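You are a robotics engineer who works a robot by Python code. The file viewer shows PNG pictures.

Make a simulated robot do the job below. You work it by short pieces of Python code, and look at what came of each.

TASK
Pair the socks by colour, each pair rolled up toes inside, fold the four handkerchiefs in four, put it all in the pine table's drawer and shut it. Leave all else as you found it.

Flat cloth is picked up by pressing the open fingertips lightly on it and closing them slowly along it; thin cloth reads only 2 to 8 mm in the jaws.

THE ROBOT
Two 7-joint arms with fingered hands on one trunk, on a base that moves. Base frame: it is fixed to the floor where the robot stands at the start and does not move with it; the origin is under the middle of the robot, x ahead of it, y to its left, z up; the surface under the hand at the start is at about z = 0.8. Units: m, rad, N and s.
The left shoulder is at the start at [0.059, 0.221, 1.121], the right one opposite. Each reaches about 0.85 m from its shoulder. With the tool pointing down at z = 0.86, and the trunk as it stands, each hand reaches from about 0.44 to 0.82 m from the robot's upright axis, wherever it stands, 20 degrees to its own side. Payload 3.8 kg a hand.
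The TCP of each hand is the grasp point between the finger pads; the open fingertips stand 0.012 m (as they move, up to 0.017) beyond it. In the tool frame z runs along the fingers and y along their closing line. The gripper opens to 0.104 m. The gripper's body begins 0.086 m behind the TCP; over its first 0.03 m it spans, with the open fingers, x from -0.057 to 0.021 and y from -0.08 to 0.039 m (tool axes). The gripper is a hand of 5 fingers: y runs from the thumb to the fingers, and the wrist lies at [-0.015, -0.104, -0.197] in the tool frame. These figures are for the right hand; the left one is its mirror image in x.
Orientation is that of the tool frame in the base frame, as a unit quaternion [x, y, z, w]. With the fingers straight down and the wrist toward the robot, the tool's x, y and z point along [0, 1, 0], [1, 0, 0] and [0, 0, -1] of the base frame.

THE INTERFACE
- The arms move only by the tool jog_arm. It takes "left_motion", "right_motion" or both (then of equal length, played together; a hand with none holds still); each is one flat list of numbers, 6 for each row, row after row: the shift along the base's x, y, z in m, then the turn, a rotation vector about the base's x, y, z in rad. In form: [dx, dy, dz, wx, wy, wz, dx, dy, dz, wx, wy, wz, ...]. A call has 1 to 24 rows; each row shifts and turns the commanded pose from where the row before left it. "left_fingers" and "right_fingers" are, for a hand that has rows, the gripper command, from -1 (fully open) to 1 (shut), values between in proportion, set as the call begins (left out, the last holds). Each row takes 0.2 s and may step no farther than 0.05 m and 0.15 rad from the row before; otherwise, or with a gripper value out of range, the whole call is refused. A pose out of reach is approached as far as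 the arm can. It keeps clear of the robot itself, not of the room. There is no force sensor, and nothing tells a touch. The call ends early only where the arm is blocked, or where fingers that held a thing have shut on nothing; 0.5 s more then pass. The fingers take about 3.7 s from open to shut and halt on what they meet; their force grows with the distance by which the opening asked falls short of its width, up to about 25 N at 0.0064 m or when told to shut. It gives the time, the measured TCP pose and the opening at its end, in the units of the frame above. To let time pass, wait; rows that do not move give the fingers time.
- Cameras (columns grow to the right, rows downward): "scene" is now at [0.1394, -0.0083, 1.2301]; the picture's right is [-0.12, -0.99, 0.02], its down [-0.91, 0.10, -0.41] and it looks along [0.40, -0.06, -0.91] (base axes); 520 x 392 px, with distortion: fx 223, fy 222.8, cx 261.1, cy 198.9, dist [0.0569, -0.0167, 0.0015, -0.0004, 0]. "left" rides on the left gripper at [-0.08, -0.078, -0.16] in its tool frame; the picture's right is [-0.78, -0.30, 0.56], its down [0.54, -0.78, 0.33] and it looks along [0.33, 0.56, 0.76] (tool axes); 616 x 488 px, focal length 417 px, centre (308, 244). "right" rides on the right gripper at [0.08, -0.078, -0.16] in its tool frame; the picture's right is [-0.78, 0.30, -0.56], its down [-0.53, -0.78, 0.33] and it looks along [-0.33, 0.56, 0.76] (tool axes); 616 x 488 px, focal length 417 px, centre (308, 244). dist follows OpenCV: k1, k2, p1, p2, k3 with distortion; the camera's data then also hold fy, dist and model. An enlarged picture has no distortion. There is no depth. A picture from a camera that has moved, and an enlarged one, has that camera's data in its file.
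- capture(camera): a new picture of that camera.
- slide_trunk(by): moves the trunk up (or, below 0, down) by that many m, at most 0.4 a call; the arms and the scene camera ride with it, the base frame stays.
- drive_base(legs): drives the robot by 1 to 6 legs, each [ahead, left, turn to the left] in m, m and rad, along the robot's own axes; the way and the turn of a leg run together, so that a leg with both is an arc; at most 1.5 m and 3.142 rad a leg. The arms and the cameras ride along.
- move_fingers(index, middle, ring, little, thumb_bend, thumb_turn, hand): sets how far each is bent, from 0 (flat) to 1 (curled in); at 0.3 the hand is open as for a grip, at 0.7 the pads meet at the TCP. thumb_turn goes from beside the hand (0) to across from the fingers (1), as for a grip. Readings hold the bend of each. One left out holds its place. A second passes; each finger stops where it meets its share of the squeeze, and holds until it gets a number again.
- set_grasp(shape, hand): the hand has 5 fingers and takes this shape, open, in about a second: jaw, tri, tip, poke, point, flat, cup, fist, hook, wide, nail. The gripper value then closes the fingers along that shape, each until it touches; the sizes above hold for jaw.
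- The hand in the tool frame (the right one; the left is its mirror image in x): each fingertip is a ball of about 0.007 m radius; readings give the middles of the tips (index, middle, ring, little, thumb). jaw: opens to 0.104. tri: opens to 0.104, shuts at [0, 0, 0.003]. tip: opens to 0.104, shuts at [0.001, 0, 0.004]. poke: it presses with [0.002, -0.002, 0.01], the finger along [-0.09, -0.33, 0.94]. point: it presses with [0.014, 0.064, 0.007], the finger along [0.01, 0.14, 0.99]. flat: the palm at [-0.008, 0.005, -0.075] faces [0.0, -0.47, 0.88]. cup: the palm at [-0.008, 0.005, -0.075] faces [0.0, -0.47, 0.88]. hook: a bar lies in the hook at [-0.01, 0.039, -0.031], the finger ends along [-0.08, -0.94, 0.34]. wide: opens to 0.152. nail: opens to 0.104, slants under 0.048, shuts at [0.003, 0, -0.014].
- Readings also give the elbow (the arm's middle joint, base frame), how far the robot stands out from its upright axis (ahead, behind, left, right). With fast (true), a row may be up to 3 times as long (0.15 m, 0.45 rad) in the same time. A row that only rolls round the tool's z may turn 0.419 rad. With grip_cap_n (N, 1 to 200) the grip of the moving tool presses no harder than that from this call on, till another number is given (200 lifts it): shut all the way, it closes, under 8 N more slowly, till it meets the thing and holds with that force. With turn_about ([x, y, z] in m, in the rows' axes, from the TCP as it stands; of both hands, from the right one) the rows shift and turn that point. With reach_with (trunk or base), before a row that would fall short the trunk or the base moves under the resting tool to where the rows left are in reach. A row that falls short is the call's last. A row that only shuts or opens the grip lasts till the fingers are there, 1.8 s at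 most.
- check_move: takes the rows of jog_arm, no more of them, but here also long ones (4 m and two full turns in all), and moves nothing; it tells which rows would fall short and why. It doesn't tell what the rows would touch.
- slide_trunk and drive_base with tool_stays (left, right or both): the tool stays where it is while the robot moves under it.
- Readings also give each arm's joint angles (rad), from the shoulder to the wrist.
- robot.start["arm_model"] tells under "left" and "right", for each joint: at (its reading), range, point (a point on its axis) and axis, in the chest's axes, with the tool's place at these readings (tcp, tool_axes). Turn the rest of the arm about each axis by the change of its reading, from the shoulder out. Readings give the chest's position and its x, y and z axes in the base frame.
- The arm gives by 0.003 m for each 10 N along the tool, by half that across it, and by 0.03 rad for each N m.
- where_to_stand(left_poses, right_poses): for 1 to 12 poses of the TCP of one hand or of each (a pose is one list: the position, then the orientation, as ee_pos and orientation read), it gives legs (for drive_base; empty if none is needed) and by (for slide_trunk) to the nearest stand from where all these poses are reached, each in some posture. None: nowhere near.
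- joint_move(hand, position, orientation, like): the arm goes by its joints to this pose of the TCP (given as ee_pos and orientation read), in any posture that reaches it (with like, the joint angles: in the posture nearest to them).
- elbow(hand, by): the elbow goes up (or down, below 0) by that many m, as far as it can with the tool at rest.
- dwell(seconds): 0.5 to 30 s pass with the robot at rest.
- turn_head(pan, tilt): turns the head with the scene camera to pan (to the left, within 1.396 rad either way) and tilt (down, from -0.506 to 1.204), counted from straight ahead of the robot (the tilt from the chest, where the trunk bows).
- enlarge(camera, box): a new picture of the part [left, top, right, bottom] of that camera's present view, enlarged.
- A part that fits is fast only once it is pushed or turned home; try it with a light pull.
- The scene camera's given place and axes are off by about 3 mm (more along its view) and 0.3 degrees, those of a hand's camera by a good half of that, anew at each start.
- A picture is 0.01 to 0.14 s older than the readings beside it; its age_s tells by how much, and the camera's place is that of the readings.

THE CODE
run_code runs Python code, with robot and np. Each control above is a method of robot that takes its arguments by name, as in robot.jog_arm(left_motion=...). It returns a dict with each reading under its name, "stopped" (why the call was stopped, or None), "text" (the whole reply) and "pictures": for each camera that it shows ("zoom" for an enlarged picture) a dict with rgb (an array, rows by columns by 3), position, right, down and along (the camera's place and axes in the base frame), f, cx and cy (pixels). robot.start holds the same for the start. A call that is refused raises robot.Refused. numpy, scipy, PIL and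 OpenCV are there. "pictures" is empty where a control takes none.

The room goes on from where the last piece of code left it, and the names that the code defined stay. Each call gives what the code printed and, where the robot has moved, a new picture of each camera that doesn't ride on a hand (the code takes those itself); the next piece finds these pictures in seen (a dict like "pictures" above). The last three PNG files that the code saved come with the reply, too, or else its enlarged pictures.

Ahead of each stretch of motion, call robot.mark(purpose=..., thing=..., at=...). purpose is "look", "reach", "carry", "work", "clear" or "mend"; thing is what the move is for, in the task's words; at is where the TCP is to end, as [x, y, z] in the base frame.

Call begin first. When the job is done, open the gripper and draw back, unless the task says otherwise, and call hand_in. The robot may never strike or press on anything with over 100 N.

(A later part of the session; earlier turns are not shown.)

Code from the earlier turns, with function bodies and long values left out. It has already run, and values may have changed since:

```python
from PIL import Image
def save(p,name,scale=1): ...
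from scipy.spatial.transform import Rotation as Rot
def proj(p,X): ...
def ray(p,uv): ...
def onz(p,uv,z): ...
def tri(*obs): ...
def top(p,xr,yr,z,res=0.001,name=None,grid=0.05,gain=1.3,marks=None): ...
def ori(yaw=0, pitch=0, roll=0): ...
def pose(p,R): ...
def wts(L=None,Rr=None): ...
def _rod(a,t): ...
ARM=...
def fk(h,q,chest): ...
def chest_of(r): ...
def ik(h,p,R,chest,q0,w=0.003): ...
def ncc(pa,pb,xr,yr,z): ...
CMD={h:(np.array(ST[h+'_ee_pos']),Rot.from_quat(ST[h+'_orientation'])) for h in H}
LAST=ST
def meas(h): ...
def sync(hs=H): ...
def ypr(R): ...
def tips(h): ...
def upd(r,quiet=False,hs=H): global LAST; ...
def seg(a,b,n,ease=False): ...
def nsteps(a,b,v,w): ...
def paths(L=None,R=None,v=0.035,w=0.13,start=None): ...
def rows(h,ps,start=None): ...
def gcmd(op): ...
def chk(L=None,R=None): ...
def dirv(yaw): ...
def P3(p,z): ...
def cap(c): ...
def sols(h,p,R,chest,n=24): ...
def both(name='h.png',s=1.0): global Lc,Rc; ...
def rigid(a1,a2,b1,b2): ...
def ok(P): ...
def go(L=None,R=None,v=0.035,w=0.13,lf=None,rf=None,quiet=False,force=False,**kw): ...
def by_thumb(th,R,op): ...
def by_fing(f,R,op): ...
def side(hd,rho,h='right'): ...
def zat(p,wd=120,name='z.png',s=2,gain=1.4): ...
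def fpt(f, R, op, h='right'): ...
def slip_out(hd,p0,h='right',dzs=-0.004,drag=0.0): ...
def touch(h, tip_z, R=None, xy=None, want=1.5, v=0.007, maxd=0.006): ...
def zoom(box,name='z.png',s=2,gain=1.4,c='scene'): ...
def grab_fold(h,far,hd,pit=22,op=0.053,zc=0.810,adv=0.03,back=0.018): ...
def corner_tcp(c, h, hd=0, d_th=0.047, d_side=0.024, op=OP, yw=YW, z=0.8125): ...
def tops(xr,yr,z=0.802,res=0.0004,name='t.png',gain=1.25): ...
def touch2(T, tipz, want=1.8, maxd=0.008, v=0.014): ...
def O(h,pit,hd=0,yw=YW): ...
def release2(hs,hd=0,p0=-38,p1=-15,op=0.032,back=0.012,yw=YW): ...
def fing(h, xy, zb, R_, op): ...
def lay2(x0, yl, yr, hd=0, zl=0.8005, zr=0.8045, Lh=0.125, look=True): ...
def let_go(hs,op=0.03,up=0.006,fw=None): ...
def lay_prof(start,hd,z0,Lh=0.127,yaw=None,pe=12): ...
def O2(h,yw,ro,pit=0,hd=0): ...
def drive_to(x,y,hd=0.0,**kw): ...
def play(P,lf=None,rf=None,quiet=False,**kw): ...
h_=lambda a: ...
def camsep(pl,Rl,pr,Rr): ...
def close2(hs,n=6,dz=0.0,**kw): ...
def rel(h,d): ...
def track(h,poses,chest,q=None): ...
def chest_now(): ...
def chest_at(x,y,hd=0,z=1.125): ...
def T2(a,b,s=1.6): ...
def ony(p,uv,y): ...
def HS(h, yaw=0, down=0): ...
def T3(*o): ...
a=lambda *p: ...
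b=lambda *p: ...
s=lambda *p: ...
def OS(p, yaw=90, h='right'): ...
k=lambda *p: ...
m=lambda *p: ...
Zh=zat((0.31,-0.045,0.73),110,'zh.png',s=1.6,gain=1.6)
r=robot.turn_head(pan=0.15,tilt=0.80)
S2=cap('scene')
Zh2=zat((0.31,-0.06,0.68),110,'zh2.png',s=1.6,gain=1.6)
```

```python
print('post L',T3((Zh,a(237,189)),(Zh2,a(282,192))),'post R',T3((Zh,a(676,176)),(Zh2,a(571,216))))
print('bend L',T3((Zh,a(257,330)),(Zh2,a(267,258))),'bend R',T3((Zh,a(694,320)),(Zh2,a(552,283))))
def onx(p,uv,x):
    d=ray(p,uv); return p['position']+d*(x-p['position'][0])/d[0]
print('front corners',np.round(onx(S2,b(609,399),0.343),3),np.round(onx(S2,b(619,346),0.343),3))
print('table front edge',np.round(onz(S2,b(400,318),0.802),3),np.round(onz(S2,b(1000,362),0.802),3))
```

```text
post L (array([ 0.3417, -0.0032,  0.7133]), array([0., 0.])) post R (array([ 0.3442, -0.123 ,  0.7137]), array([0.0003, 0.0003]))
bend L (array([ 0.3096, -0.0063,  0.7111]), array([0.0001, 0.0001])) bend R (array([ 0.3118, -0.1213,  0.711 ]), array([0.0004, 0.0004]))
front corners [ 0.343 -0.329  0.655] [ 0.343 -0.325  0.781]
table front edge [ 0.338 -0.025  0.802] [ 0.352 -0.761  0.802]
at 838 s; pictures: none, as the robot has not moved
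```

```python
RH=ori(1,-68)
W=[((0.24,-0.02,0.84),ori(-2,-40)),((0.235,-0.075,0.74),RH),((0.313,-0.078,0.7086),RH),((0.17,-0.081,0.7086),RH),((0.02,-0.0835,0.7086),RH)]
track('left',W,chest_now()); chk(L=W)
```

```text
[ 0.24 -0.02  0.84] [ 1.15  1.53 -1.77  2.4  -0.7  -0.97  2.  ] err 0.0002 elbow [-0.13   0.233  1.092]
[ 0.235 -0.075  0.74 ] [ 0.83  0.91 -1.88  1.77 -1.32 -1.62  2.32] err 0.0001 elbow [-0.046  0.156  0.955]
[ 0.313 -0.078  0.709] [ 0.87  0.74 -1.82  1.46 -1.25 -1.49  2.45] err 0.0 elbow [-0.016  0.119  0.936]
[ 0.17  -0.081  0.709] [ 0.7   0.87 -1.93  1.73 -1.41 -1.76  2.32] err 0.0 elbow [-0.063  0.147  0.933]
[ 0.02  -0.084  0.709] [ 0.37  0.89 -1.93  1.78 -1.69 -1.98  2.21] err 0.0 elbow [-0.13   0.152  0.916]
every row is in reach
at 838 s; pictures: scene
```

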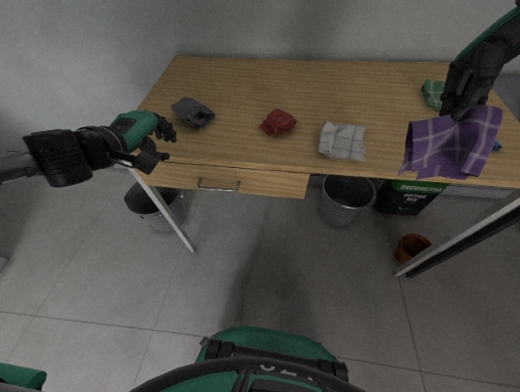

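```python
drive_to(-0.2225,-0.35,0)
go(L=[((0.25,-0.072,0.82),ori(-2,-42)),((0.245,-0.078,0.74),ori(1,-64)),((0.268,-0.078,0.722),RH)],v=0.035,w=0.13,lf=gcmd(0.034))
Lc=cap('left'); ZL=zoom([230,200,530,438],'zl.png',s=1.5,gain=1.4,c='left'); Zh3=zat((0.30,-0.06,0.71),90,'z.png',s=1.6,gain=1.5)
```

```text
L [ 0.2798 -0.0637  0.89  ] ypr [ -4.7 -25.2   0.2] err mm [0. 0. 0.] op 0.0255 tipz [0.8881 0.8874 0.8919 0.9037 0.8715]
R [ 0.2924 -0.6034  1.0046] ypr [10.2 35.   0.1] err mm [0. 0. 0.] op 0.002 tipz [0.9793 0.9831 0.9853 0.996  0.9949]
t 839.9 base [-0.2193, -0.3521, 0.001] chest [-0.2008, -0.3511, 1.1267]
L [ 0.2679 -0.0792  0.7228] ypr [  1.2 -68.   -0.5] err mm [-0.1 -1.2  0.8] op 0.0325 tipz [0.7369 0.7358 0.738  0.7443 0.6914]
t 842.0 base [-0.2193, -0.352, 0.001] chest [-0.2011, -0.3518, 1.1263]
at 843 s; pictures: scene, zl.png, z.png
```

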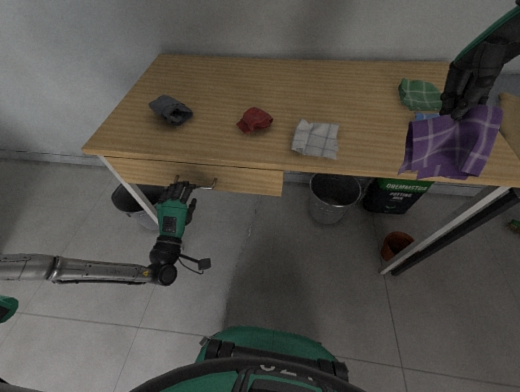

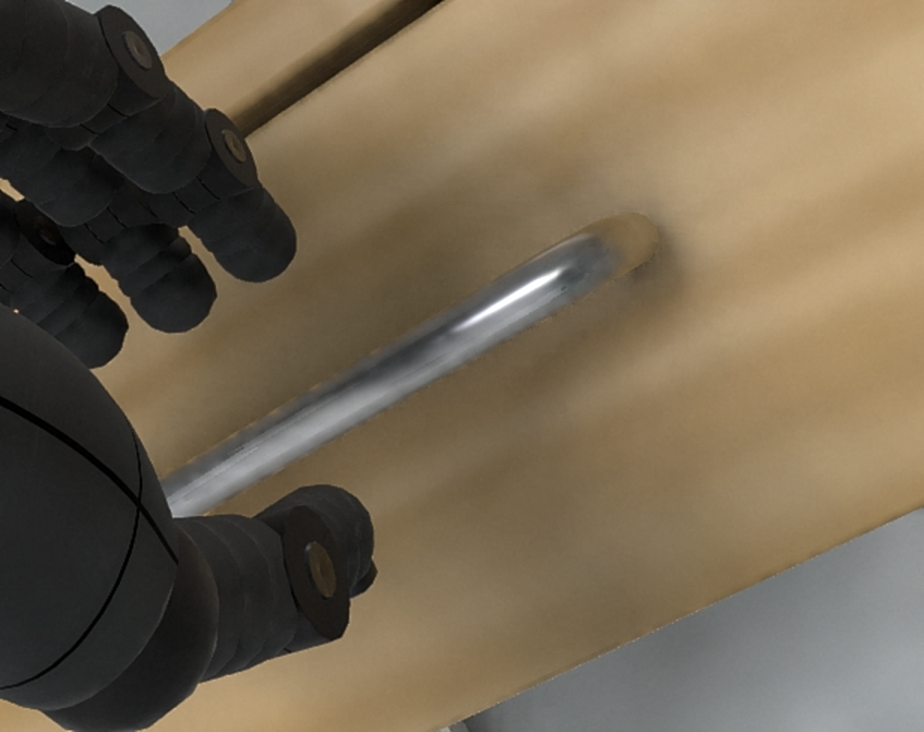

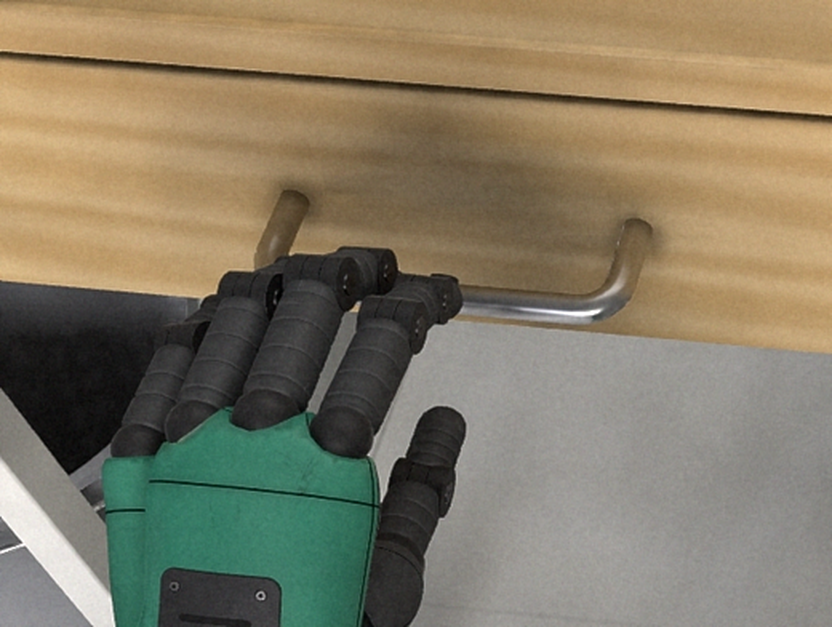

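```python
print([list(np.round(onx(ZL,m(*uv),0.3065),4)) for uv in [(240,452),(400,368)]], np.round(onx(ZL,m(630,238),0.343),4))
print(T3((ZL,m(630,238)),(Zh3,a(637,226))))
```

```text
[[np.float64(0.3065), np.float64(-0.0491), np.float64(0.715)], [np.float64(0.3065), np.float64(-0.0845), np.float64(0.7138)]] [ 0.343  -0.1246  0.7139]
(array([ 0.3443, -0.1237,  0.7141]), array([0.0006, 0.0006]))
at 843 s; pictures: none, as the robot has not moved
```

```python
go(L=[((0.3125,-0.078,0.711),RH)],v=0.015,quiet=True)
close2(['left'],6,quiet=True,grip_cap_n=200)
print(LAST['left_opening'],np.round(tips('left'),4),np.round((meas('left')[0]-CMD['left'][0])*1000,1))
zoom([230,200,480,398],'zl0.png',s=1.2,gain=1.6,c='left')
robot.mark(purpose='work',thing='drawer',at=[0.03,-0.083,0.711])
go(L=[((0.2525,-0.0791,0.711),RH)],v=0.012)
print(np.round(tips('left'),4))
zoom([230,200,480,398],'zl.png',s=1.2,gain=1.6,c='left')
```

```text
0.0 [[ 0.3177 -0.0857  0.7124]
 [ 0.3136 -0.0696  0.7106]
 [ 0.3138 -0.0525  0.7127]
 [ 0.3041 -0.0369  0.7227]
 [ 0.3127 -0.0793  0.7048]] [ 0.4 -1.7  0.2]
L [ 0.2526 -0.0807  0.7113] ypr [ -0.1 -67.7   1.1] err mm [ 0.1 -1.6  0.3] op 0.0 tipz [0.7055 0.7037 0.7052 0.7159 0.6979]
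t 849.2 base [-0.2193, -0.3519, 0.001] chest [-0.2005, -0.3517, 1.1266]
[[ 0.2574 -0.0866  0.7125]
 [ 0.2533 -0.0706  0.7107]
 [ 0.2527 -0.0544  0.7122]
 [ 0.2435 -0.038   0.7229]
 [ 0.2524 -0.0803  0.7049]]
at 849 s; pictures: scene, zl0.png, zl.png
```

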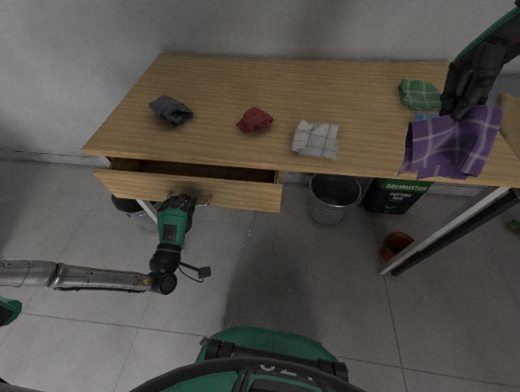

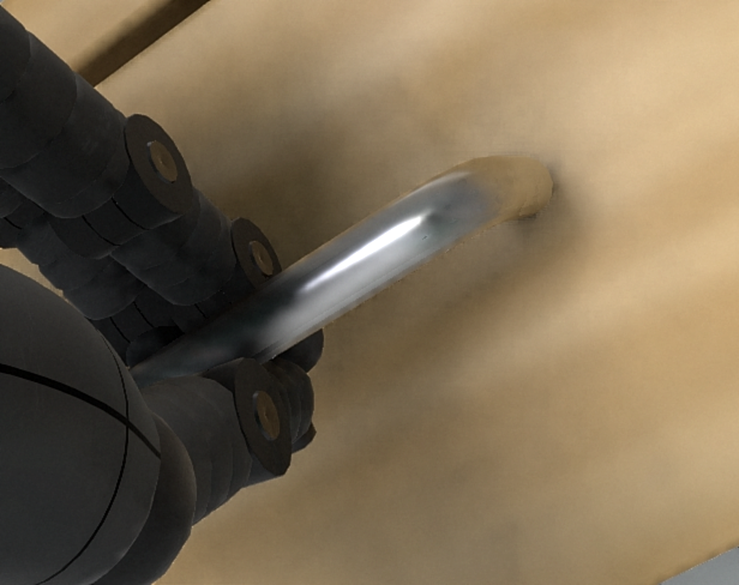

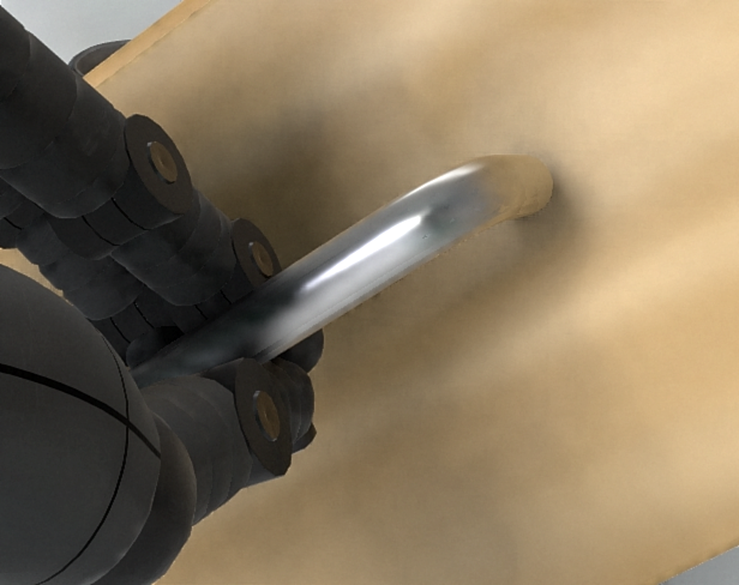

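```python
def hx(d): return ((0.3125-d,-0.078-0.019*d-0.001,0.711),RH)
go(L=[hx(0.19)],v=0.022)
for d in (0.215,0.24,0.26):
    go(L=[hx(d)],v=0.012,quiet=True); e=(meas('left')[0]-CMD['left'][0])*1000; print(d,np.round(e,1),LAST['left_opening'])
    if e[0]>2.5: break
S2=cap('scene'); Image.fromarray(np.clip(S2['rgb']*1.4,0,255).astype('uint8')).resize((1040,784),Image.LANCZOS).save('s.png')
```

```text
L [ 0.1211 -0.0836  0.7116] ypr [  0.2 -67.7   1.1] err mm [-1.4 -1.   0.6] op 0.0 tipz [0.7058 0.704  0.7055 0.7162 0.6982]
t 850.9 base [-0.2194, -0.352, 0.001] chest [-0.2008, -0.3522, 1.1262]
0.215 [-0.2 -0.7  1.2] 0.0
0.24 [-0.5 -0.7  1.2] 0.0
0.26 [-0.7 -1.   1.5] 0.0
at 854 s; pictures: scene, s.png
```

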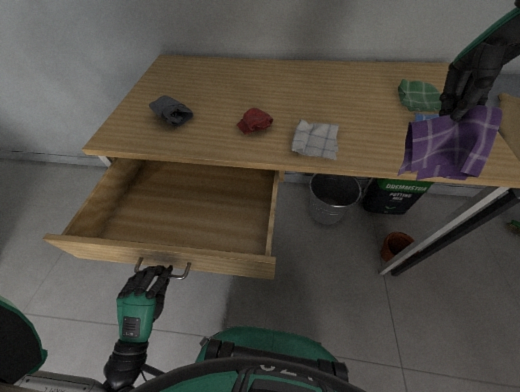

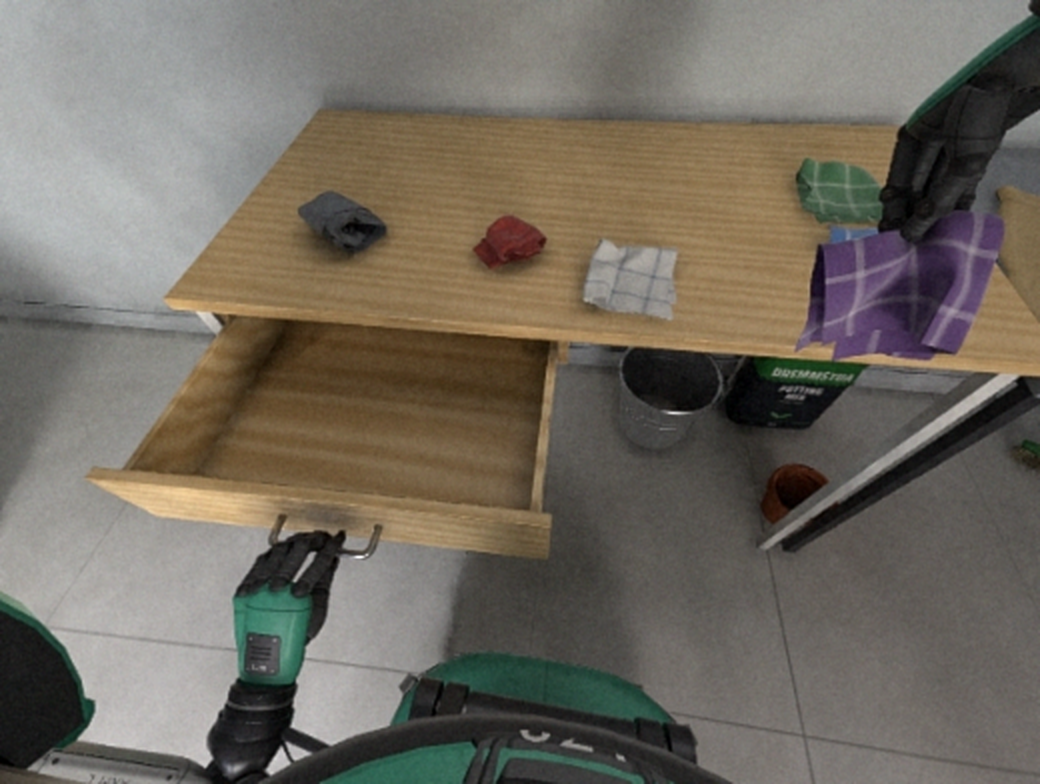

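```python
for d in (0.28,0.30,0.32):
    try: go(L=[hx(d)],v=0.01,quiet=True)
    except RuntimeError as ex: print(ex); break
    e=(meas('left')[0]-CMD['left'][0])*1000; print(d,np.round(e,1),LAST['left_opening'],np.round(LAST['left_fingertips'][1],4))
    if e[0]>1.5: break
S2=cap('scene'); Image.fromarray(np.clip(S2['rgb']*1.4,0,255).astype('uint8')).resize((1040,784),Image.LANCZOS).save('s.png')
zoom([230,200,480,398],'zl.png',s=1.2,gain=1.6,c='left'); print(LAST['left_joint angles'])
```

```text
0.28 [ 0.  -1.3  1.4] 0.0 [ 0.0105 -0.0013  0.0008]
0.3 [-0.4 -1.1  1.5] 0.0 [ 0.0105 -0.0013  0.0008]
0.32 [-0.5 -0.9  1.7] 0.0 [ 0.0105 -0.0013  0.0008]
[0.0, 1.08, -1.553, 1.775, -1.843, -1.892, 2.398]
at 857 s; pictures: scene, s.png, zl.png
```

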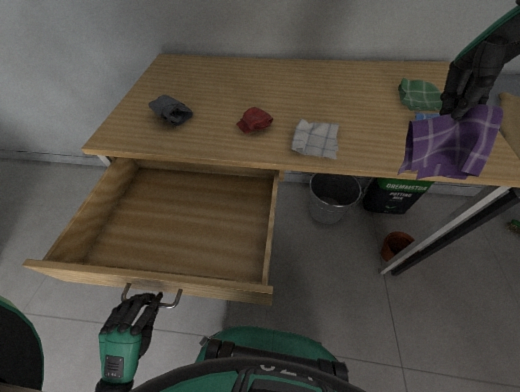

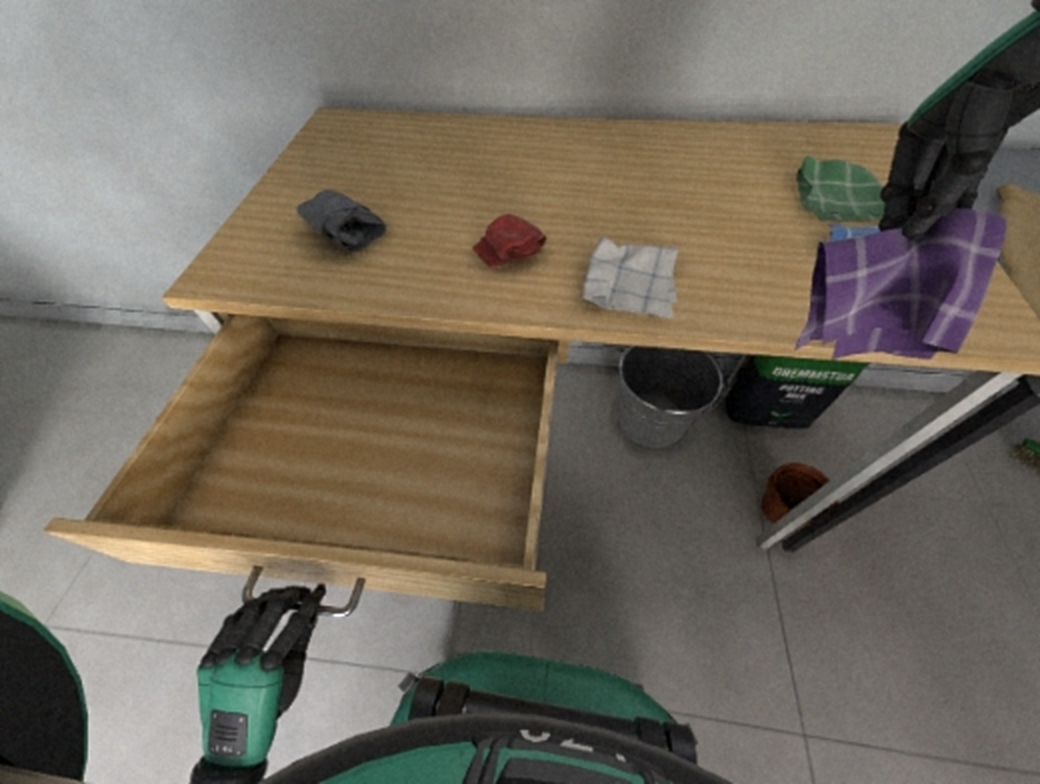

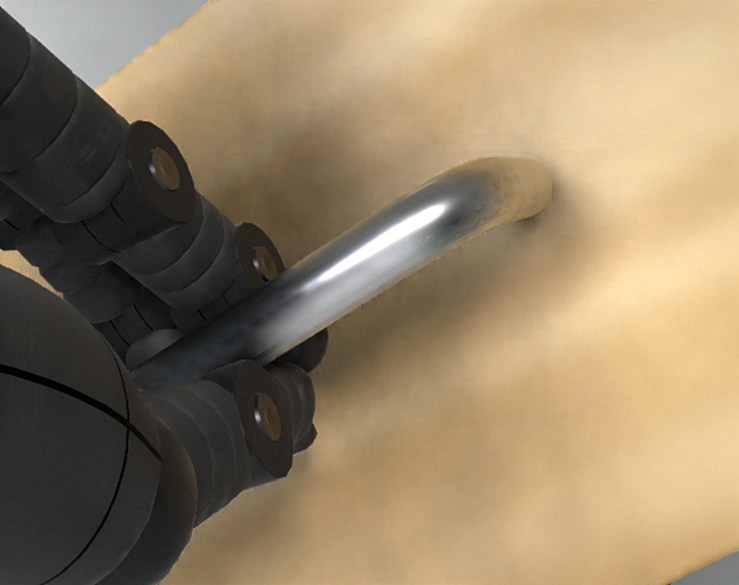

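```python
print('side tops',np.round(onz(S2,b(531,560),0.77),3),np.round(onz(S2,b(550,350),0.77),3),np.round(onz(S2,b(92,515),0.77),3),np.round(onz(S2,b(236,320),0.77),3))
for z in (0.66,0.67,0.68): print(z,[list(np.round(onz(S2,b(*uv),z),3)) for uv in [(279,337),(172,524),(541,360),(524,560)]])
p0=CMD['left'][0]; zd=RH.apply([0,0,1])
W=[(p0-0.04*zd,RH),((-0.055,0.0,0.765),ori(0,-56)),((-0.025,0.10,0.83),ori(-5,-42)),((0.14,0.13,0.885),ori(-8,-26)),((0.30,0.11,0.91),ori(-10,-12))]
track('left',W,chest_now()); print(ok(paths(L=W,v=0.04)))
```

```text
side tops [ 0.052 -0.319  0.77 ] [ 0.333 -0.306  0.77 ] [0.038 0.157 0.77 ] [0.331 0.153 0.77 ]
0.66 [[np.float64(0.396), np.float64(0.175), np.float64(0.66)], [np.float64(0.065), np.float64(0.161), np.float64(0.66)], [np.float64(0.404), np.float64(-0.286), np.float64(0.66)], [np.float64(0.079), np.float64(-0.305), np.float64(0.66)]]
0.67 [[np.float64(0.388), np.float64(0.166), np.float64(0.67)], [np.float64(0.062), np.float64(0.153), np.float64(0.67)], [np.float64(0.396), np.float64(-0.287), np.float64(0.67)], [np.float64(0.077), np.float64(-0.306), np.float64(0.67)]]
0.68 [[np.float64(0.38), np.float64(0.157), np.float64(0.68)], [np.float64(0.06), np.float64(0.144), np.float64(0.68)], [np.float64(0.387), np.float64(-0.288), np.float64(0.68)], [np.float64(0.074), np.float64(-0.306), np.float64(0.68)]]
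[-0.045 -0.086  0.726] [-0.06  1.09 -1.59  1.8  -1.9  -1.97  2.37] err 0.0 elbow [-0.199  0.115  0.964]
[-0.055  0.     0.765] [-0.1   1.49 -1.63  2.03 -1.77 -1.91  2.57] err 0.0 elbow [-0.178  0.158  1.069]
[-0.025  0.1    0.83 ] [-0.39  2.04 -1.4   2.16 -1.61 -1.79  2.97] err 0.0021 elbow [-0.1    0.142  1.207]
[0.14  0.13  0.885] [ 1.3   2.27 -1.69  2.28 -1.56 -0.04  2.97] err 0.0254 elbow [-0.313  0.111  1.188]
[0.3  0.11 0.91] [ 0.44  1.82 -0.56  1.81 -1.26  0.39  2.97] err 0.0008 elbow [-0.153  0.156  1.181]
CHECK: left hand would fall short: row 9, 10, 11, 12, 13, 14, 15, 16, 17, 18 (row 9: joint 7 at its end (1 is at the shoulder); short by 0.018 m and 0.035 rad; another posture of the arm reaches the last pose; with reach_with the robot looks for a place from which the rows are in reach)
False
at 857 s; pictures: scene
```

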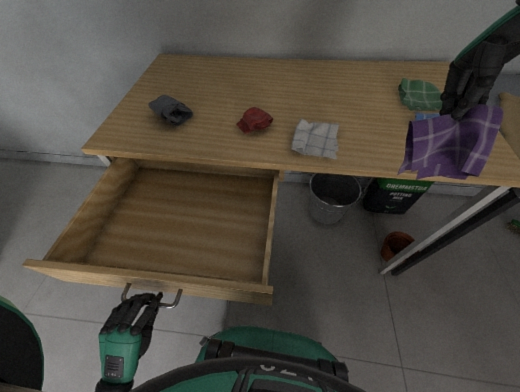

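```python
c=cap('scene'); Image.fromarray(np.clip(c['rgb']*1.3,0,255).astype('uint8')).resize((1040,784),Image.LANCZOS).save('s.png')
both('h.png')
```

```text
at 857 s; pictures: s.png, h.png
```

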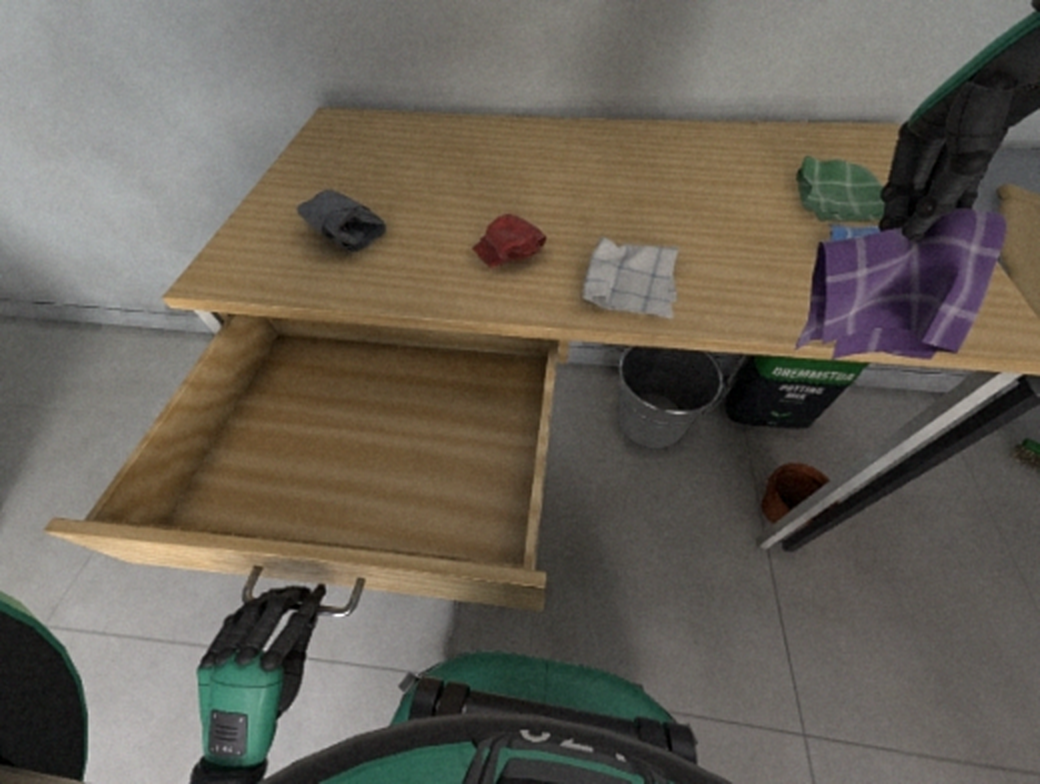

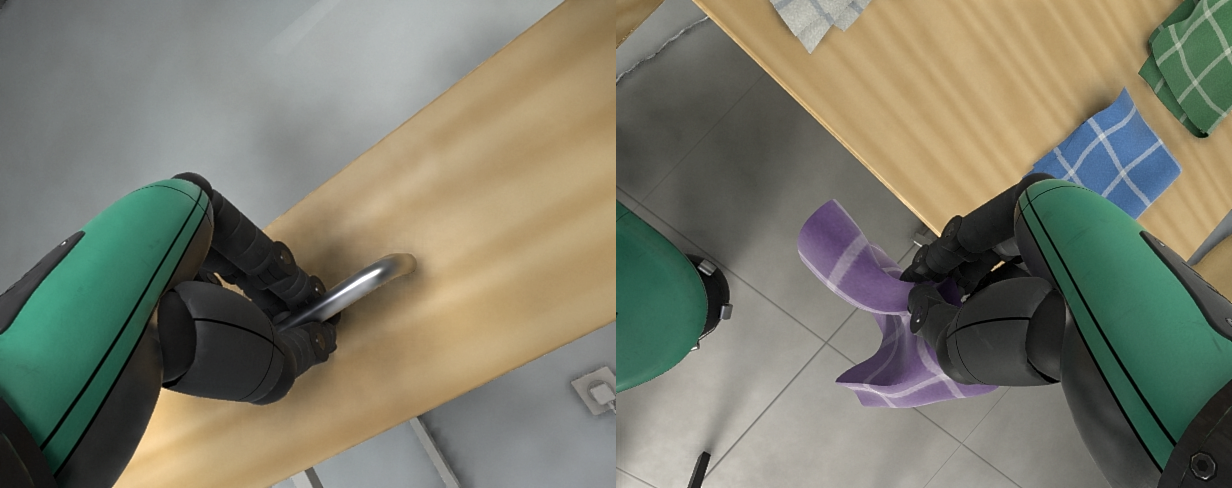

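```python
print(ARM['left']['rng'].round(2)); print(ARM['right']['rng'].round(2))
for yw in (90,75,60):
    print('yaw',yw)
    d=dirv(yw); e=np.array([0.13,-0.165,0])
    W=[(P3(e-0.125*d,0.93),ori(yw,35)),(P3(e-0.125*d,0.81),ori(yw,35)),(P3(e-0.07*d,0.765),ori(yw,38)),(P3(e,0.69),ori(yw,45)),(P3(e+0.04*d,0.71),ori(yw,45))]
    chk(R=W); track('right',W,chest_now())
c=cap('scene')
for nm,uv,z in [('front-left inner top',(92,517),0.77),('front-right inner top',(525,560),0.77),('right top at table',(548,345),0.77),('left top at table',(232,320),0.77),('floor back-left',(278,337),0.67),('floor left front',(172,525),0.67),('floor back right',(545,355),0.67),('bucket',(660,440),0),('pot',(800,520),0),('bag',(780,425),0),('leg',(770,547),0)]:
    print(nm,onz(c,np.array(uv)/2,z).round(3))
```

```text
[[-1.15  2.97]
 [-0.4   2.57]
 [-2.57  2.57]
 [ 0.03  2.51]
 [-2.86  2.86]
 [-2.01  2.01]
 [-3.    3.  ]]
[[-1.15  2.97]
 [-0.4   2.57]
 [-2.57  2.57]
 [ 0.03  2.51]
 [-2.86  2.86]
 [-2.01  2.01]
 [-3.    3.  ]]
yaw 90
right hand would fall short: row 4, 5 (row 4: joint 2 at its end (1 is at the shoulder); short by 0.021 m and 0.017 rad; no clear posture reaches the last pose from here; it does with the base 0.071 m ahead and 0.071 to the left; it does with the tool turned by [0.524, 0.0, 0.0] rad about the base axes; with reach_with the robot looks for a place from which the rows are in reach)
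[ 0.13 -0.29  0.93] [ 1.7   0.15 -1.44  1.78  1.55 -1.66  0.05] err 0.0 elbow [ 0.132 -0.589  1.11 ]
[ 0.13 -0.29  0.81] [ 1.53  0.16 -1.63  1.74  1.35 -1.48  0.03] err 0.0 elbow [ 0.125 -0.59   1.057]
[ 0.13  -0.235  0.765] [ 1.47 -0.08 -1.7   1.45  1.31 -1.45 -0.  ] err 0.0 elbow [ 0.115 -0.52   1.037]
[ 0.13  -0.165  0.69 ] [ 1.14 -0.37 -1.58  0.97  0.95 -1.5  -0.18] err 0.0196 elbow [ 0.053 -0.44   0.97 ]
[ 0.13  -0.125  0.71 ] [ 1.18 -0.37 -1.57  1.03  0.98 -1.46 -0.14] err 0.043 elbow [ 0.06 -0.44  0.98]
yaw 75
right hand would fall short: row 4, 5 (row 4: joint 2 at its end (1 is at the shoulder); short by 0.019 m and 0.017 rad; no clear posture reaches the last pose from here; it does with the base 0.071 m ahead and 0.071 to the left; it does with the tool turned by [0.506, -0.14, 0.0] rad about the base axes; with reach_with the robot looks for a place from which the rows are in reach)
[ 0.098 -0.286  0.93 ] [ 1.7   0.16 -1.44  1.86  1.55 -1.67  0.39] err 0.0 elbow [ 0.132 -0.59   1.11 ]
[ 0.098 -0.286  0.81 ] [ 1.54  0.16 -1.65  1.82  1.33 -1.48  0.37] err 0.0 elbow [ 0.125 -0.591  1.057]
[ 0.112 -0.233  0.765] [ 1.47 -0.07 -1.71  1.49  1.31 -1.45  0.29] err 0.0 elbow [ 0.116 -0.523  1.037]
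[ 0.13  -0.165  0.69 ] [ 1.16 -0.37 -1.58  0.93  1.   -1.49  0.04] err 0.0188 elbow [ 0.057 -0.44   0.975]
[ 0.14  -0.126  0.71 ] [ 1.22 -0.37 -1.57  0.97  1.05 -1.44  0.07] err 0.0426 elbow [ 0.064 -0.44   0.988]
yaw 60
right hand would fall short: row 4, 5 (row 4: joint 2 at its end (1 is at the shoulder); short by 0.014 m and 0.017 rad; no clear posture reaches the last pose from here; it does with the base 0.071 m ahead and 0.071 to the left; it does with the tool turned by [0.454, 0.035, -0.262] rad about the base axes; with reach_with the robot looks for a place from which the rows are in reach)
[ 0.067 -0.273  0.93 ] [ 1.7   0.13 -1.45  1.91  1.54 -1.67  0.73] err 0.0 elbow [ 0.132 -0.582  1.11 ]
[ 0.067 -0.273  0.81 ] [ 1.54  0.14 -1.67  1.87  1.32 -1.49  0.71] err 0.0 elbow [ 0.125 -0.584  1.057]
[ 0.095 -0.226  0.765] [ 1.47 -0.07 -1.72  1.52  1.31 -1.45  0.58] err 0.0 elbow [ 0.116 -0.524  1.037]
[ 0.13  -0.165  0.69 ] [ 1.18 -0.37 -1.58  0.88  1.06 -1.48  0.26] err 0.0154 elbow [ 0.059 -0.44   0.979]
[ 0.15 -0.13  0.71] [ 1.24 -0.37 -1.57  0.9   1.11 -1.42  0.27] err 0.0386 elbow [ 0.068 -0.44   0.994]
front-left inner top [0.036 0.156 0.77 ]
front-right inner top [ 0.051 -0.313  0.77 ]
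right top at table [ 0.342 -0.302  0.77 ]
left top at table [0.331 0.159 0.77 ]
floor back-left [0.388 0.167 0.67 ]
floor left front [0.061 0.152 0.67 ]
floor back right [ 0.407 -0.292  0.67 ]
bucket [ 0.667 -0.633  0.   ]
pot [ 0.467 -0.999  0.   ]
bag [ 0.773 -1.     0.   ]
leg [ 0.379 -0.908  0.   ]
at 857 s; pictures: scene
```

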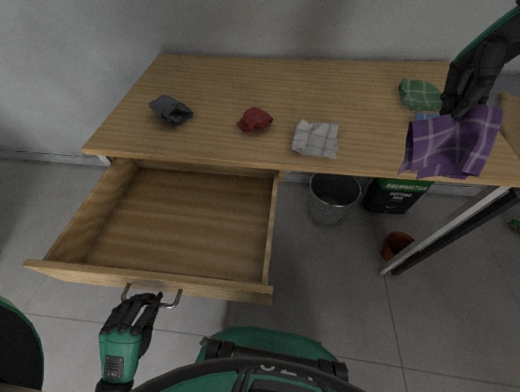

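```python
print(ARM['left']['at'].round(2),ARM['right']['at'].round(2))
ch=chest_now()
Ws={
'a':[((-0.045,-0.086,0.726),RH),((-0.045,-0.08,0.80),ori(0,-62)),((-0.01,-0.07,0.85),ori(0,-50)),((0.08,-0.07,0.88),ori(0,-35)),((0.2,-0.07,0.9),ori(0,-20)),((0.3,-0.07,0.92),ori(0,-10))],
'b':[((-0.045,-0.086,0.726),RH),((-0.045,-0.08,0.80),ori(-10,-62)),((-0.01,-0.07,0.85),ori(-25,-50)),((0.08,-0.07,0.88),ori(-35,-35)),((0.2,-0.1,0.9),ori(-40,-20)),((0.3,-0.12,0.92),ori(-45,-10))],
'c':[((-0.045,-0.086,0.726),RH),((-0.045,-0.08,0.80),ori(10,-62)),((-0.01,-0.05,0.85),ori(25,-50)),((0.08,-0.03,0.88),ori(25,-35)),((0.2,-0.03,0.9),ori(10,-20)),((0.3,-0.05,0.92),ori(0,-10))],
}
for k_,W in Ws.items():
    print(k_); chk(L=W); track('left',W,ch)
```

```text
[ 0.92  0.72 -0.93  2.05  0.5  -1.5   0.99] [-0.14  1.24  0.11  2.32 -2.37  1.12 -2.39]
a
left hand would fall short: row 3, 4, 5, 6 (row 3: joint 4 at its end (1 is at the shoulder); short by 0.005 m and 0.017 rad; another posture of the arm reaches the last pose; with reach_with the robot looks for a place from which the rows are in reach)
[-0.045 -0.086  0.726] [-0.06  1.09 -1.59  1.8  -1.9  -1.97  2.37] err 0.0 elbow [-0.199  0.115  0.964]
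[-0.045 -0.08   0.8  ] [-0.09  1.37 -1.63  2.17 -1.92 -1.91  2.28] err 0.0 elbow [-0.186  0.149  1.037]
[-0.01 -0.07  0.85] [-0.09  1.69 -1.6   2.48 -1.77 -1.75  2.33] err 0.0093 elbow [-0.161  0.162  1.125]
[ 0.08 -0.07  0.88] [ 0.02  1.93 -1.28  2.48 -1.49 -1.35  2.65] err 0.0671 elbow [-0.141  0.152  1.193]
[ 0.2  -0.07  0.9 ] [-0.08  2.54 -0.35  2.48 -0.33 -0.58  2.74] err 0.0308 elbow [-0.076  0.044  1.339]
[ 0.3  -0.07  0.92] [-0.2   2.54 -0.03  2.21  0.54 -0.37  2.05] err 0.0004 elbow [-0.048  0.036  1.333]
b
left hand would fall short: row 4, 5, 6 (row 4: joint 4 at its end (1 is at the shoulder); short by 0.032 m and 0.105 rad; another posture of the arm reaches the last pose; with reach_with the robot looks for a place from which the rows are in reach)
[-0.045 -0.086  0.726] [-0.06  1.09 -1.59  1.8  -1.9  -1.97  2.37] err 0.0 elbow [-0.199  0.115  0.964]
[-0.045 -0.08   0.8  ] [-0.08  1.46 -1.63  2.14 -2.   -1.81  2.4 ] err 0.0 elbow [-0.178  0.156  1.061]
[-0.01 -0.07  0.85] [-0.09  1.96 -1.5   2.4  -2.   -1.51  2.65] err 0.0001 elbow [-0.138  0.151  1.199]
[ 0.08 -0.07  0.88] [-0.42  2.54 -0.91  2.48 -1.64 -1.42  2.97] err 0.0078 elbow [-0.02   0.055  1.298]
[ 0.2 -0.1  0.9] [ 0.69  1.9  -0.89  2.36 -0.95  0.17  2.43] err 0.0006 elbow [-0.181  0.153  1.193]
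[ 0.3  -0.12  0.92] [ 1.09  1.32 -0.92  1.97 -1.51  0.84  2.88] err 0.0001 elbow [-0.075  0.146  1.076]
c
left hand would fall short: row 3, 4, 5, 6 (row 3: joint 4, 6 at its end (1 is at the shoulder); short by 0.014 m and 0.07 rad; another posture of the arm reaches the last pose; with reach_with the robot looks for a place from which the rows are in reach)
[-0.045 -0.086  0.726] [-0.06  1.09 -1.59  1.8  -1.9  -1.97  2.37] err 0.0 elbow [-0.199  0.115  0.964]
[-0.045 -0.08   0.8  ] [-0.21  1.27 -1.5   2.19 -1.87 -1.98  2.18] err 0.0 elbow [-0.203  0.139  1.013]
[-0.01 -0.05  0.85] [-0.53  1.36 -1.09  2.48 -1.63 -1.98  2.1 ] err 0.0198 elbow [-0.207  0.149  1.045]
[ 0.08 -0.03  0.88] [-0.41  1.5  -0.81  2.48 -1.2  -1.75  2.2 ] err 0.0797 elbow [-0.168  0.159  1.073]
[ 0.2  -0.03  0.9 ] [ 0.01  2.41 -0.41  2.48 -0.01 -0.63  2.44] err 0.0284 elbow [-0.101  0.073  1.322]
[ 0.3  -0.05  0.92] [-0.17  2.54 -0.09  2.19  0.46 -0.31  2.1 ] err 0.0002 elbow [-0.053  0.038  1.334]
at 857 s; pictures: scene
```

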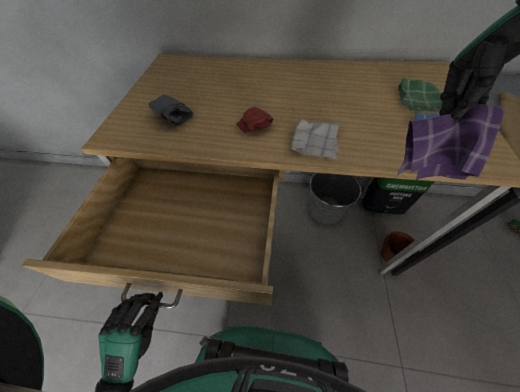

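```python
def okq(P):
    a={}
    for h in P:
        ps=P[h]; a[h+'_motion']=rows(h,[(np.array(p,float),q) for p,q in ps])
    t=robot.check_move(**a)['text']
    return 'every row is in reach' in t, t
good=[]
for y1 in (0.0,0.06,0.12):
  for yw in (0,20,40,60):
    for p2 in (-55,-40):
        W=[((-0.045,-0.086,0.726),RH),((-0.045,-0.086+(y1+0.086)*0.6,0.78),ori(yw*0.3,-64)),((-0.01,y1+0.04,0.85),ori(yw*0.7,p2)),((0.10,y1+0.09,0.88),ori(yw,p2+15)),((0.22,y1+0.06,0.90),ori(yw,-15)),((0.32,y1,0.92),ori(yw*0.5,0)),((0.32,y1,0.92),ori(-80,0)),((0.32,y1,0.92),ori(0,0)),((0.32,y1,0.92),ori(80,0))]
        o,t=okq({'left':W})
        print(y1,yw,p2,o,'' if o else t.split('\n')[0][:110])
```

```text
0.0 0 -55 False left hand would fall short: row 6 (row 6: joint 2 at its end (1 is at the shoulder); short by 0.036 m and 0.08
0.0 0 -40 False left hand would fall short: row 6 (row 6: joint 2 at its end (1 is at the shoulder); short by 0.036 m and 0.08
0.0 20 -55 False left hand would fall short: row 4, 5, 6, 7, 9 (row 4: joint 4 at its end (1 is at the shoulder); short by 0.07
0.0 20 -40 False left hand would fall short: row 3, 4, 5, 6, 7, 8, 9 (row 3: joint 4 at its end (1 is at the shoulder); short b
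0.0 40 -55 False left hand would fall short: row 3, 4, 5, 6, 7, 8, 9 (row 3: joint 1, 6 at its end (1 is at the shoulder); shor
0.0 40 -40 False left hand would fall short: row 3, 4, 5, 6, 7, 8, 9 (row 3: joint 4, 6 at its end (1 is at the shoulder); shor
0.0 60 -55 False left hand would fall short: row 3, 4, 5, 6, 7, 8, 9 (row 3: joint 1, 6 at its end (1 is at the shoulder); shor
0.0 60 -40 False left hand would fall short: row 3, 4, 5, 6, 7, 8, 9 (row 3: joint 1, 4, 6 at its end (1 is at the shoulder); s
0.06 0 -55 False left hand would fall short: row 4, 5, 6, 9 (row 4: joint 7 at its end (1 is at the shoulder); short by 0.084 m
0.06 0 -40 False left hand would fall short: row 4, 5, 6, 7, 8, 9 (row 4: joint 7 at its end (1 is at the shoulder); short by 0
0.06 20 -55 False left hand would fall short: row 3, 4 (row 3: joint 6 at its end (1 is at the shoulder); short by 0.088 m and 0
0.06 20 -40 True 
0.06 40 -55 False left hand would fall short: row 3, 4, 5, 6, 7, 9 (row 3: joint 1, 6 at its end (1 is at the shoulder); short b
0.06 40 -40 False left hand would fall short: row 3, 4, 5, 6, 7, 9 (row 3: joint 6 at its end (1 is at the shoulder); short by 0
0.06 60 -55 False left hand would fall short: row 3, 4, 5, 6, 7, 8, 9 (row 3: joint 1, 6 at its end (1 is at the shoulder); shor
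0.06 60 -40 False left hand would fall short: row 3, 4, 5, 6, 7, 8, 9 (row 3: joint 1, 6 at its end (1 is at the shoulder); shor
0.12 0 -55 False left hand would fall short: row 3, 4, 5, 6, 7, 8, 9 (row 3: joint 6, 7 at its end (1 is at the shoulder); shor
0.12 0 -40 False left hand would fall short: row 3, 4, 5, 6, 7, 8, 9 (row 3: joint 7 at its end (1 is at the shoulder); short b
0.12 20 -55 False left hand would fall short: row 3, 4, 5, 9 (row 3: joint 1, 6 at its end (1 is at the shoulder); short by 0.12
0.12 20 -40 False left hand would fall short: row 3, 4, 9 (row 3: joint 7 at its end (1 is at the shoulder); short by 0.018 m an
0.12 40 -55 False left hand would fall short: row 3, 4, 5, 6, 7, 9 (row 3: joint 1, 6 at its end (1 is at the shoulder); short b
0.12 40 -40 False left hand would fall short: row 3, 4, 5, 6 (row 3: joint 1, 6 at its end (1 is at the shoulder); short by 0.12
0.12 60 -55 False left hand would fall short: row 3, 4, 5, 6, 7, 9 (row 3: joint 1, 6 at its end (1 is at the shoulder); short b
0.12 60 -40 False left hand would fall short: row 3, 4, 5, 6, 7, 9 (row 3: joint 1, 6 at its end (1 is at the shoulder); short b
at 857 s; pictures: scene
```

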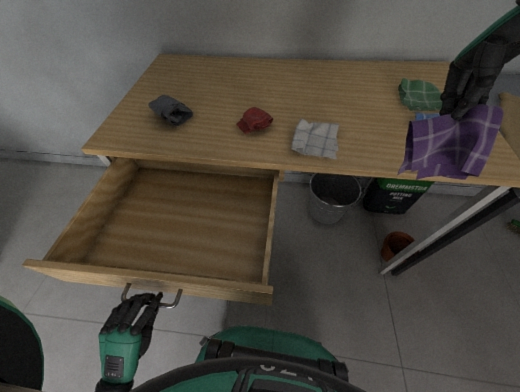

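```python
ch=chest_now(); qn=np.array(LAST['left_joint angles'])
q0,_=ik('left',np.array([-0.045,-0.086,0.726]),RH,ch,qn)
q1,_=ik('left',np.array([-0.045,-0.03,0.79]),ori(5,-58),ch,q0)
qg,e=ik('left',np.array([0.30,0.05,0.93]),ori(10,-10),ch,np.array([0.92,0.72,-0.93,2.05,0.5,-1.5,0.99]))
print(q1.round(2),qg.round(2),e)
WJ=[]
for s_ in np.linspace(0,1,11):
    q=q1+(qg-q1)*s_; p,Rm,pts=fk('left',q,ch); R_=Rot.from_matrix(Rm); WJ.append((p,R_))
    print(round(s_,1),p.round(3),'z',Rm[:,2].round(2),'y',Rm[:,1].round(2),'wrist',pts[5].round(3),'elbow',pts[3].round(3))
tail=[((0.32,0.05,0.92),ori(-80,0)),((0.32,0.05,0.92),ori(0,0)),((0.32,0.05,0.92),ori(80,0))]
print(okq({'left':[((-0.045,-0.086,0.726),RH)]+WJ+tail})[1][:300])
```

```text
[-0.1   1.46 -1.63  2.16 -1.78 -1.95  2.41] [ 0.25  0.91  0.23  2.08  0.71 -1.37  0.42] 0.00014669005468981823
0.0 [-0.045 -0.03   0.79 ] z [ 0.84  0.07 -0.53] y [0.53 0.05 0.85] wrist [-0.268 -0.034  0.806] elbow [-0.18   0.156  1.06 ]
0.1 [0.016 0.001 0.768] z [ 0.79  0.34 -0.51] y [ 0.55 -0.01  0.84] wrist [-0.201 -0.05   0.784] elbow [-0.176  0.152  1.043]
0.2 [0.07  0.033 0.757] z [ 0.67  0.55 -0.5 ] y [ 0.6 -0.   0.8] wrist [-0.13  -0.063  0.778] elbow [-0.171  0.148  1.028]
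0.3 [0.115 0.061 0.754] z [ 0.49  0.69 -0.52] y [0.68 0.07 0.73] wrist [-0.061 -0.073  0.788] elbow [-0.165  0.143  1.014]
0.4 [0.151 0.082 0.757] z [ 0.31  0.75 -0.58] y [0.74 0.19 0.64] wrist [ 0.004 -0.077  0.811] elbow [-0.159  0.138  1.001]
0.5 [0.182 0.094 0.763] z [ 0.15  0.73 -0.67] y [0.79 0.32 0.52] wrist [ 0.061 -0.075  0.848] elbow [-0.152  0.132  0.99 ]
0.6 [0.21  0.096 0.775] z [ 0.03  0.64 -0.76] y [0.83 0.41 0.38] wrist [ 0.109 -0.065  0.894] elbow [-0.145  0.127  0.98 ]
0.7 [0.236 0.089 0.796] z [-0.03  0.51 -0.86] y [0.86 0.45 0.24] wrist [ 0.144 -0.048  0.946] elbow [-0.138  0.121  0.971]
0.8 [0.262 0.076 0.827] z [-0.02  0.36 -0.93] y [0.9  0.41 0.14] wrist [ 0.164 -0.024  1.002] elbow [-0.131  0.116  0.963]
0.9 [0.284 0.062 0.872] z [ 0.05  0.19 -0.98] y [0.95 0.31 0.11] wrist [0.171 0.006 1.056] elbow [-0.125  0.11   0.956]
1.0 [0.3  0.05 0.93] z [ 0.17  0.03 -0.98] y [0.97 0.17 0.17] wrist [0.163 0.041 1.106] elbow [-0.12   0.104  0.948]
every row is in reach
left fingertips at the last pose, as now bent (base frame): [[0.326, 0.05, 0.917], [0.309, 0.049, 0.92], [0.292, 0.054, 0.922], [0.278, 0.062, 0.933], [0.318, 0.043, 0.919]]
at 857 s; pictures: scene
```

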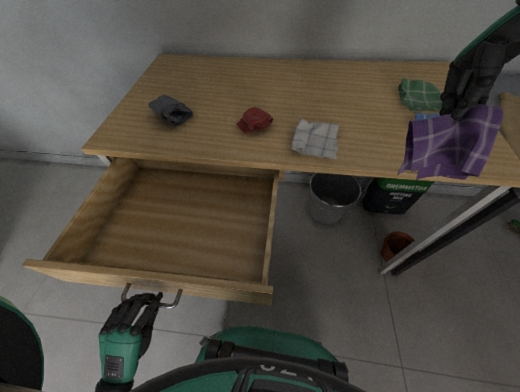

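```python
def hand_pts(h,p,R_):
    sx=1 if h=='right' else -1
    P=[[x*sx,y,z] for x in (-0.057,0.022) for y,z in ((-0.08,-0.086),(-0.08,-0.116),(0.045,-0.06),(0.04,-0.116),(0.03,0.01),(-0.03,0.01))]
    cam=np.array([0.08*sx,-0.078,-0.16]); wr=np.array([-0.015*sx,-0.104,-0.197])
    P=np.array(P); W=np.asarray(p)+R_.apply(P)
    sph=np.array([[1,0,0],[-1,0,0],[0,1,0],[0,-1,0],[0,0,1],[0,0,-1.]])
    return np.vstack([W,np.asarray(p)+R_.apply(cam)+0.03*sph,np.asarray(p)+R_.apply(wr)+0.05*sph])
BOX={'front':((0.022,-0.337,0.655),(0.05,0.197,0.781)),'rwall':((0.04,-0.325,0.655),(0.4,-0.302,0.772)),'lwall':((0.04,0.155,0.655),(0.4,0.178,0.772)),'top':((0.338,-0.91,0.775),(0.9,0.26,0.801)),'back':((0.39,-0.32,0.655),(0.41,0.17,0.775))}
def clear(h,poses):
    out=[]
    for p,R_ in poses:
        W=hand_pts(h,p,R_); d={}
        for k_,(lo,hi) in BOX.items():
            d[k_]=np.linalg.norm(np.maximum(0,np.maximum(np.array(lo)-W,W-np.array(hi))),axis=1).min()
        k_=min(d,key=d.get); out.append((k_,round(float(d[k_]),3)))
    return out
for dy,dz in ((0.06,0.09),(0.09,0.09),(0.06,0.10),(0.03,0.09)):
    off=[(0,0.3,0.3),(-0.3,0.7,0.9),(-0.3,1,1.05),(-0.15,1,1.1),(0,1,1.05),(0,0.9,1),(0,0.7,0.9),(0,0.5,0.8),(0,0.3,0.6),(0,0.1,0.3),(0,0,0)]
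    W=[((-0.045,-0.086,0.726),RH)]+[(p+np.array([0.1*o[0],dy*o[1],dz*o[2]]),R_) for (p,R_),o in zip(WJ,off)]
    o,t=okq({'left':W+tail}); print(dy,dz,o,'' if o else t[:150]); print(clear('left',W))
    if o: WL=W; break
```

```text
0.06 0.09 True 
[('front', 0.046), ('front', 0.069), ('front', 0.051), ('front', 0.035), ('front', 0.036), ('lwall', 0.05), ('lwall', 0.052), ('lwall', 0.065), ('top', 0.085), ('top', 0.079), ('top', 0.089), ('top', 0.124)]
at 857 s; pictures: scene
```

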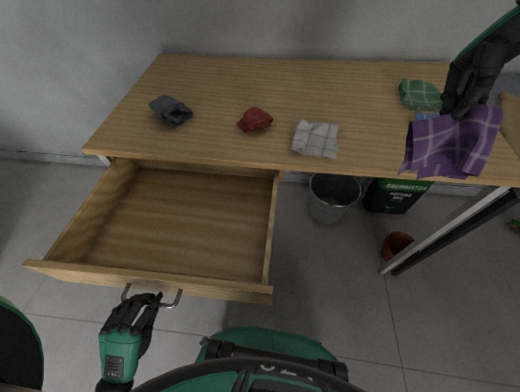

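```python
robot.mark(purpose='clear',thing='drawer handle',at=[0.30,0.05,0.93])
p0=CMD['left'][0].copy()
play({'left':[(p0,RH)]*4},lf=gcmd(0.036),quiet=True)
print(LAST['left_opening'],LAST['left_fingertips'])
if LAST['left_opening']<0.022:
    play({'left':[(p0,RH)]*2},quiet=True); print(LAST['left_opening'])
go(L=WL,v=[0.015]+[0.04]*11,w=0.14)
print(LAST['left_joint angles'])
```

```text
0.0348 [[-0.0067, 0.0252, 0.004], [0.0111, 0.0255, 0.0037], [0.0282, 0.0246, 0.0003], [0.0425, 0.0278, -0.0123], [0.0005, -0.0261, 0.0038]]
L [0.2991 0.0487 0.9307] ypr [ 9.8 -9.9  0.1] err mm [-1.  -1.2  0.7] op 0.0348 tipz [0.9241 0.9244 0.9276 0.9406 0.9155]
t 865.4 base [-0.2193, -0.352, 0.001] chest [-0.2003, -0.3521, 1.1257]
[0.857, 1.634, -0.742, 2.082, 0.984, -0.885, 0.88]
at 865 s; pictures: scene
```

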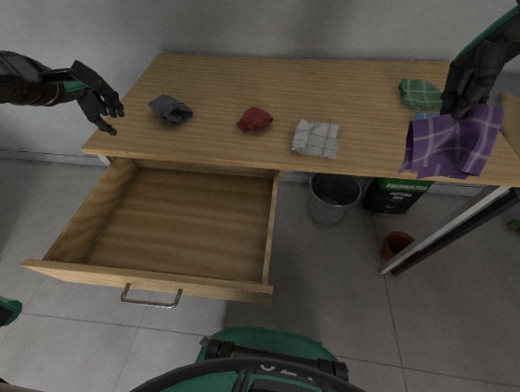

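```python
c=cap('scene'); print(onz(c,(280,327),0.713),onz(c,(150,305),0.713))
robot.mark(purpose='carry',thing='purple handkerchief',at=[0.125,-0.165,0.69])
drive_to(-0.222,-0.18)
W=[((0.2,-0.34,0.97),ori(55,35)),((0.125,-0.275,0.90),ori(90,35))]
print(clear('right',W))
chk(R=W+[((0.125,-0.285,0.81),ori(90,35)),((0.125,-0.165,0.69),ori(90,45)),((0.125,-0.12,0.71),ori(90,45))])
go(R=W,v=0.03,w=0.12)
both('h.png'); z=zat([0.15,-0.2,0.75],200,'z.png',2)
```

```text
[-0.0194 -0.3574  0.713 ] [-0.0175 -0.0768  0.713 ]
L [0.2957 0.2223 0.9299] ypr [10.  -9.9 -0.1] err mm [0. 0. 0.] op 0.0348 tipz [0.9233 0.9236 0.9268 0.9398 0.9147]
R [ 0.2907 -0.4304  1.0043] ypr [10.3 35.   0. ] err mm [0. 0. 0.] op 0.002 tipz [0.979  0.9828 0.9851 0.9957 0.9946]
t 867.7 base [-0.2239, -0.1794, 0.005] chest [-0.2028, -0.1793, 1.1256]
[('top', 0.165), ('front', 0.108)]
every row is in reach
R [ 0.1248 -0.2762  0.8994] ypr [89.9 35.  -0.3] err mm [-0.2 -1.2 -0.6] op 0.002 tipz [0.8741 0.878  0.8803 0.891  0.8897]
t 870.9 base [-0.2239, -0.1798, 0.003] chest [-0.2025, -0.1804, 1.1243]
at 872 s; pictures: scene, h.png, z.png
```

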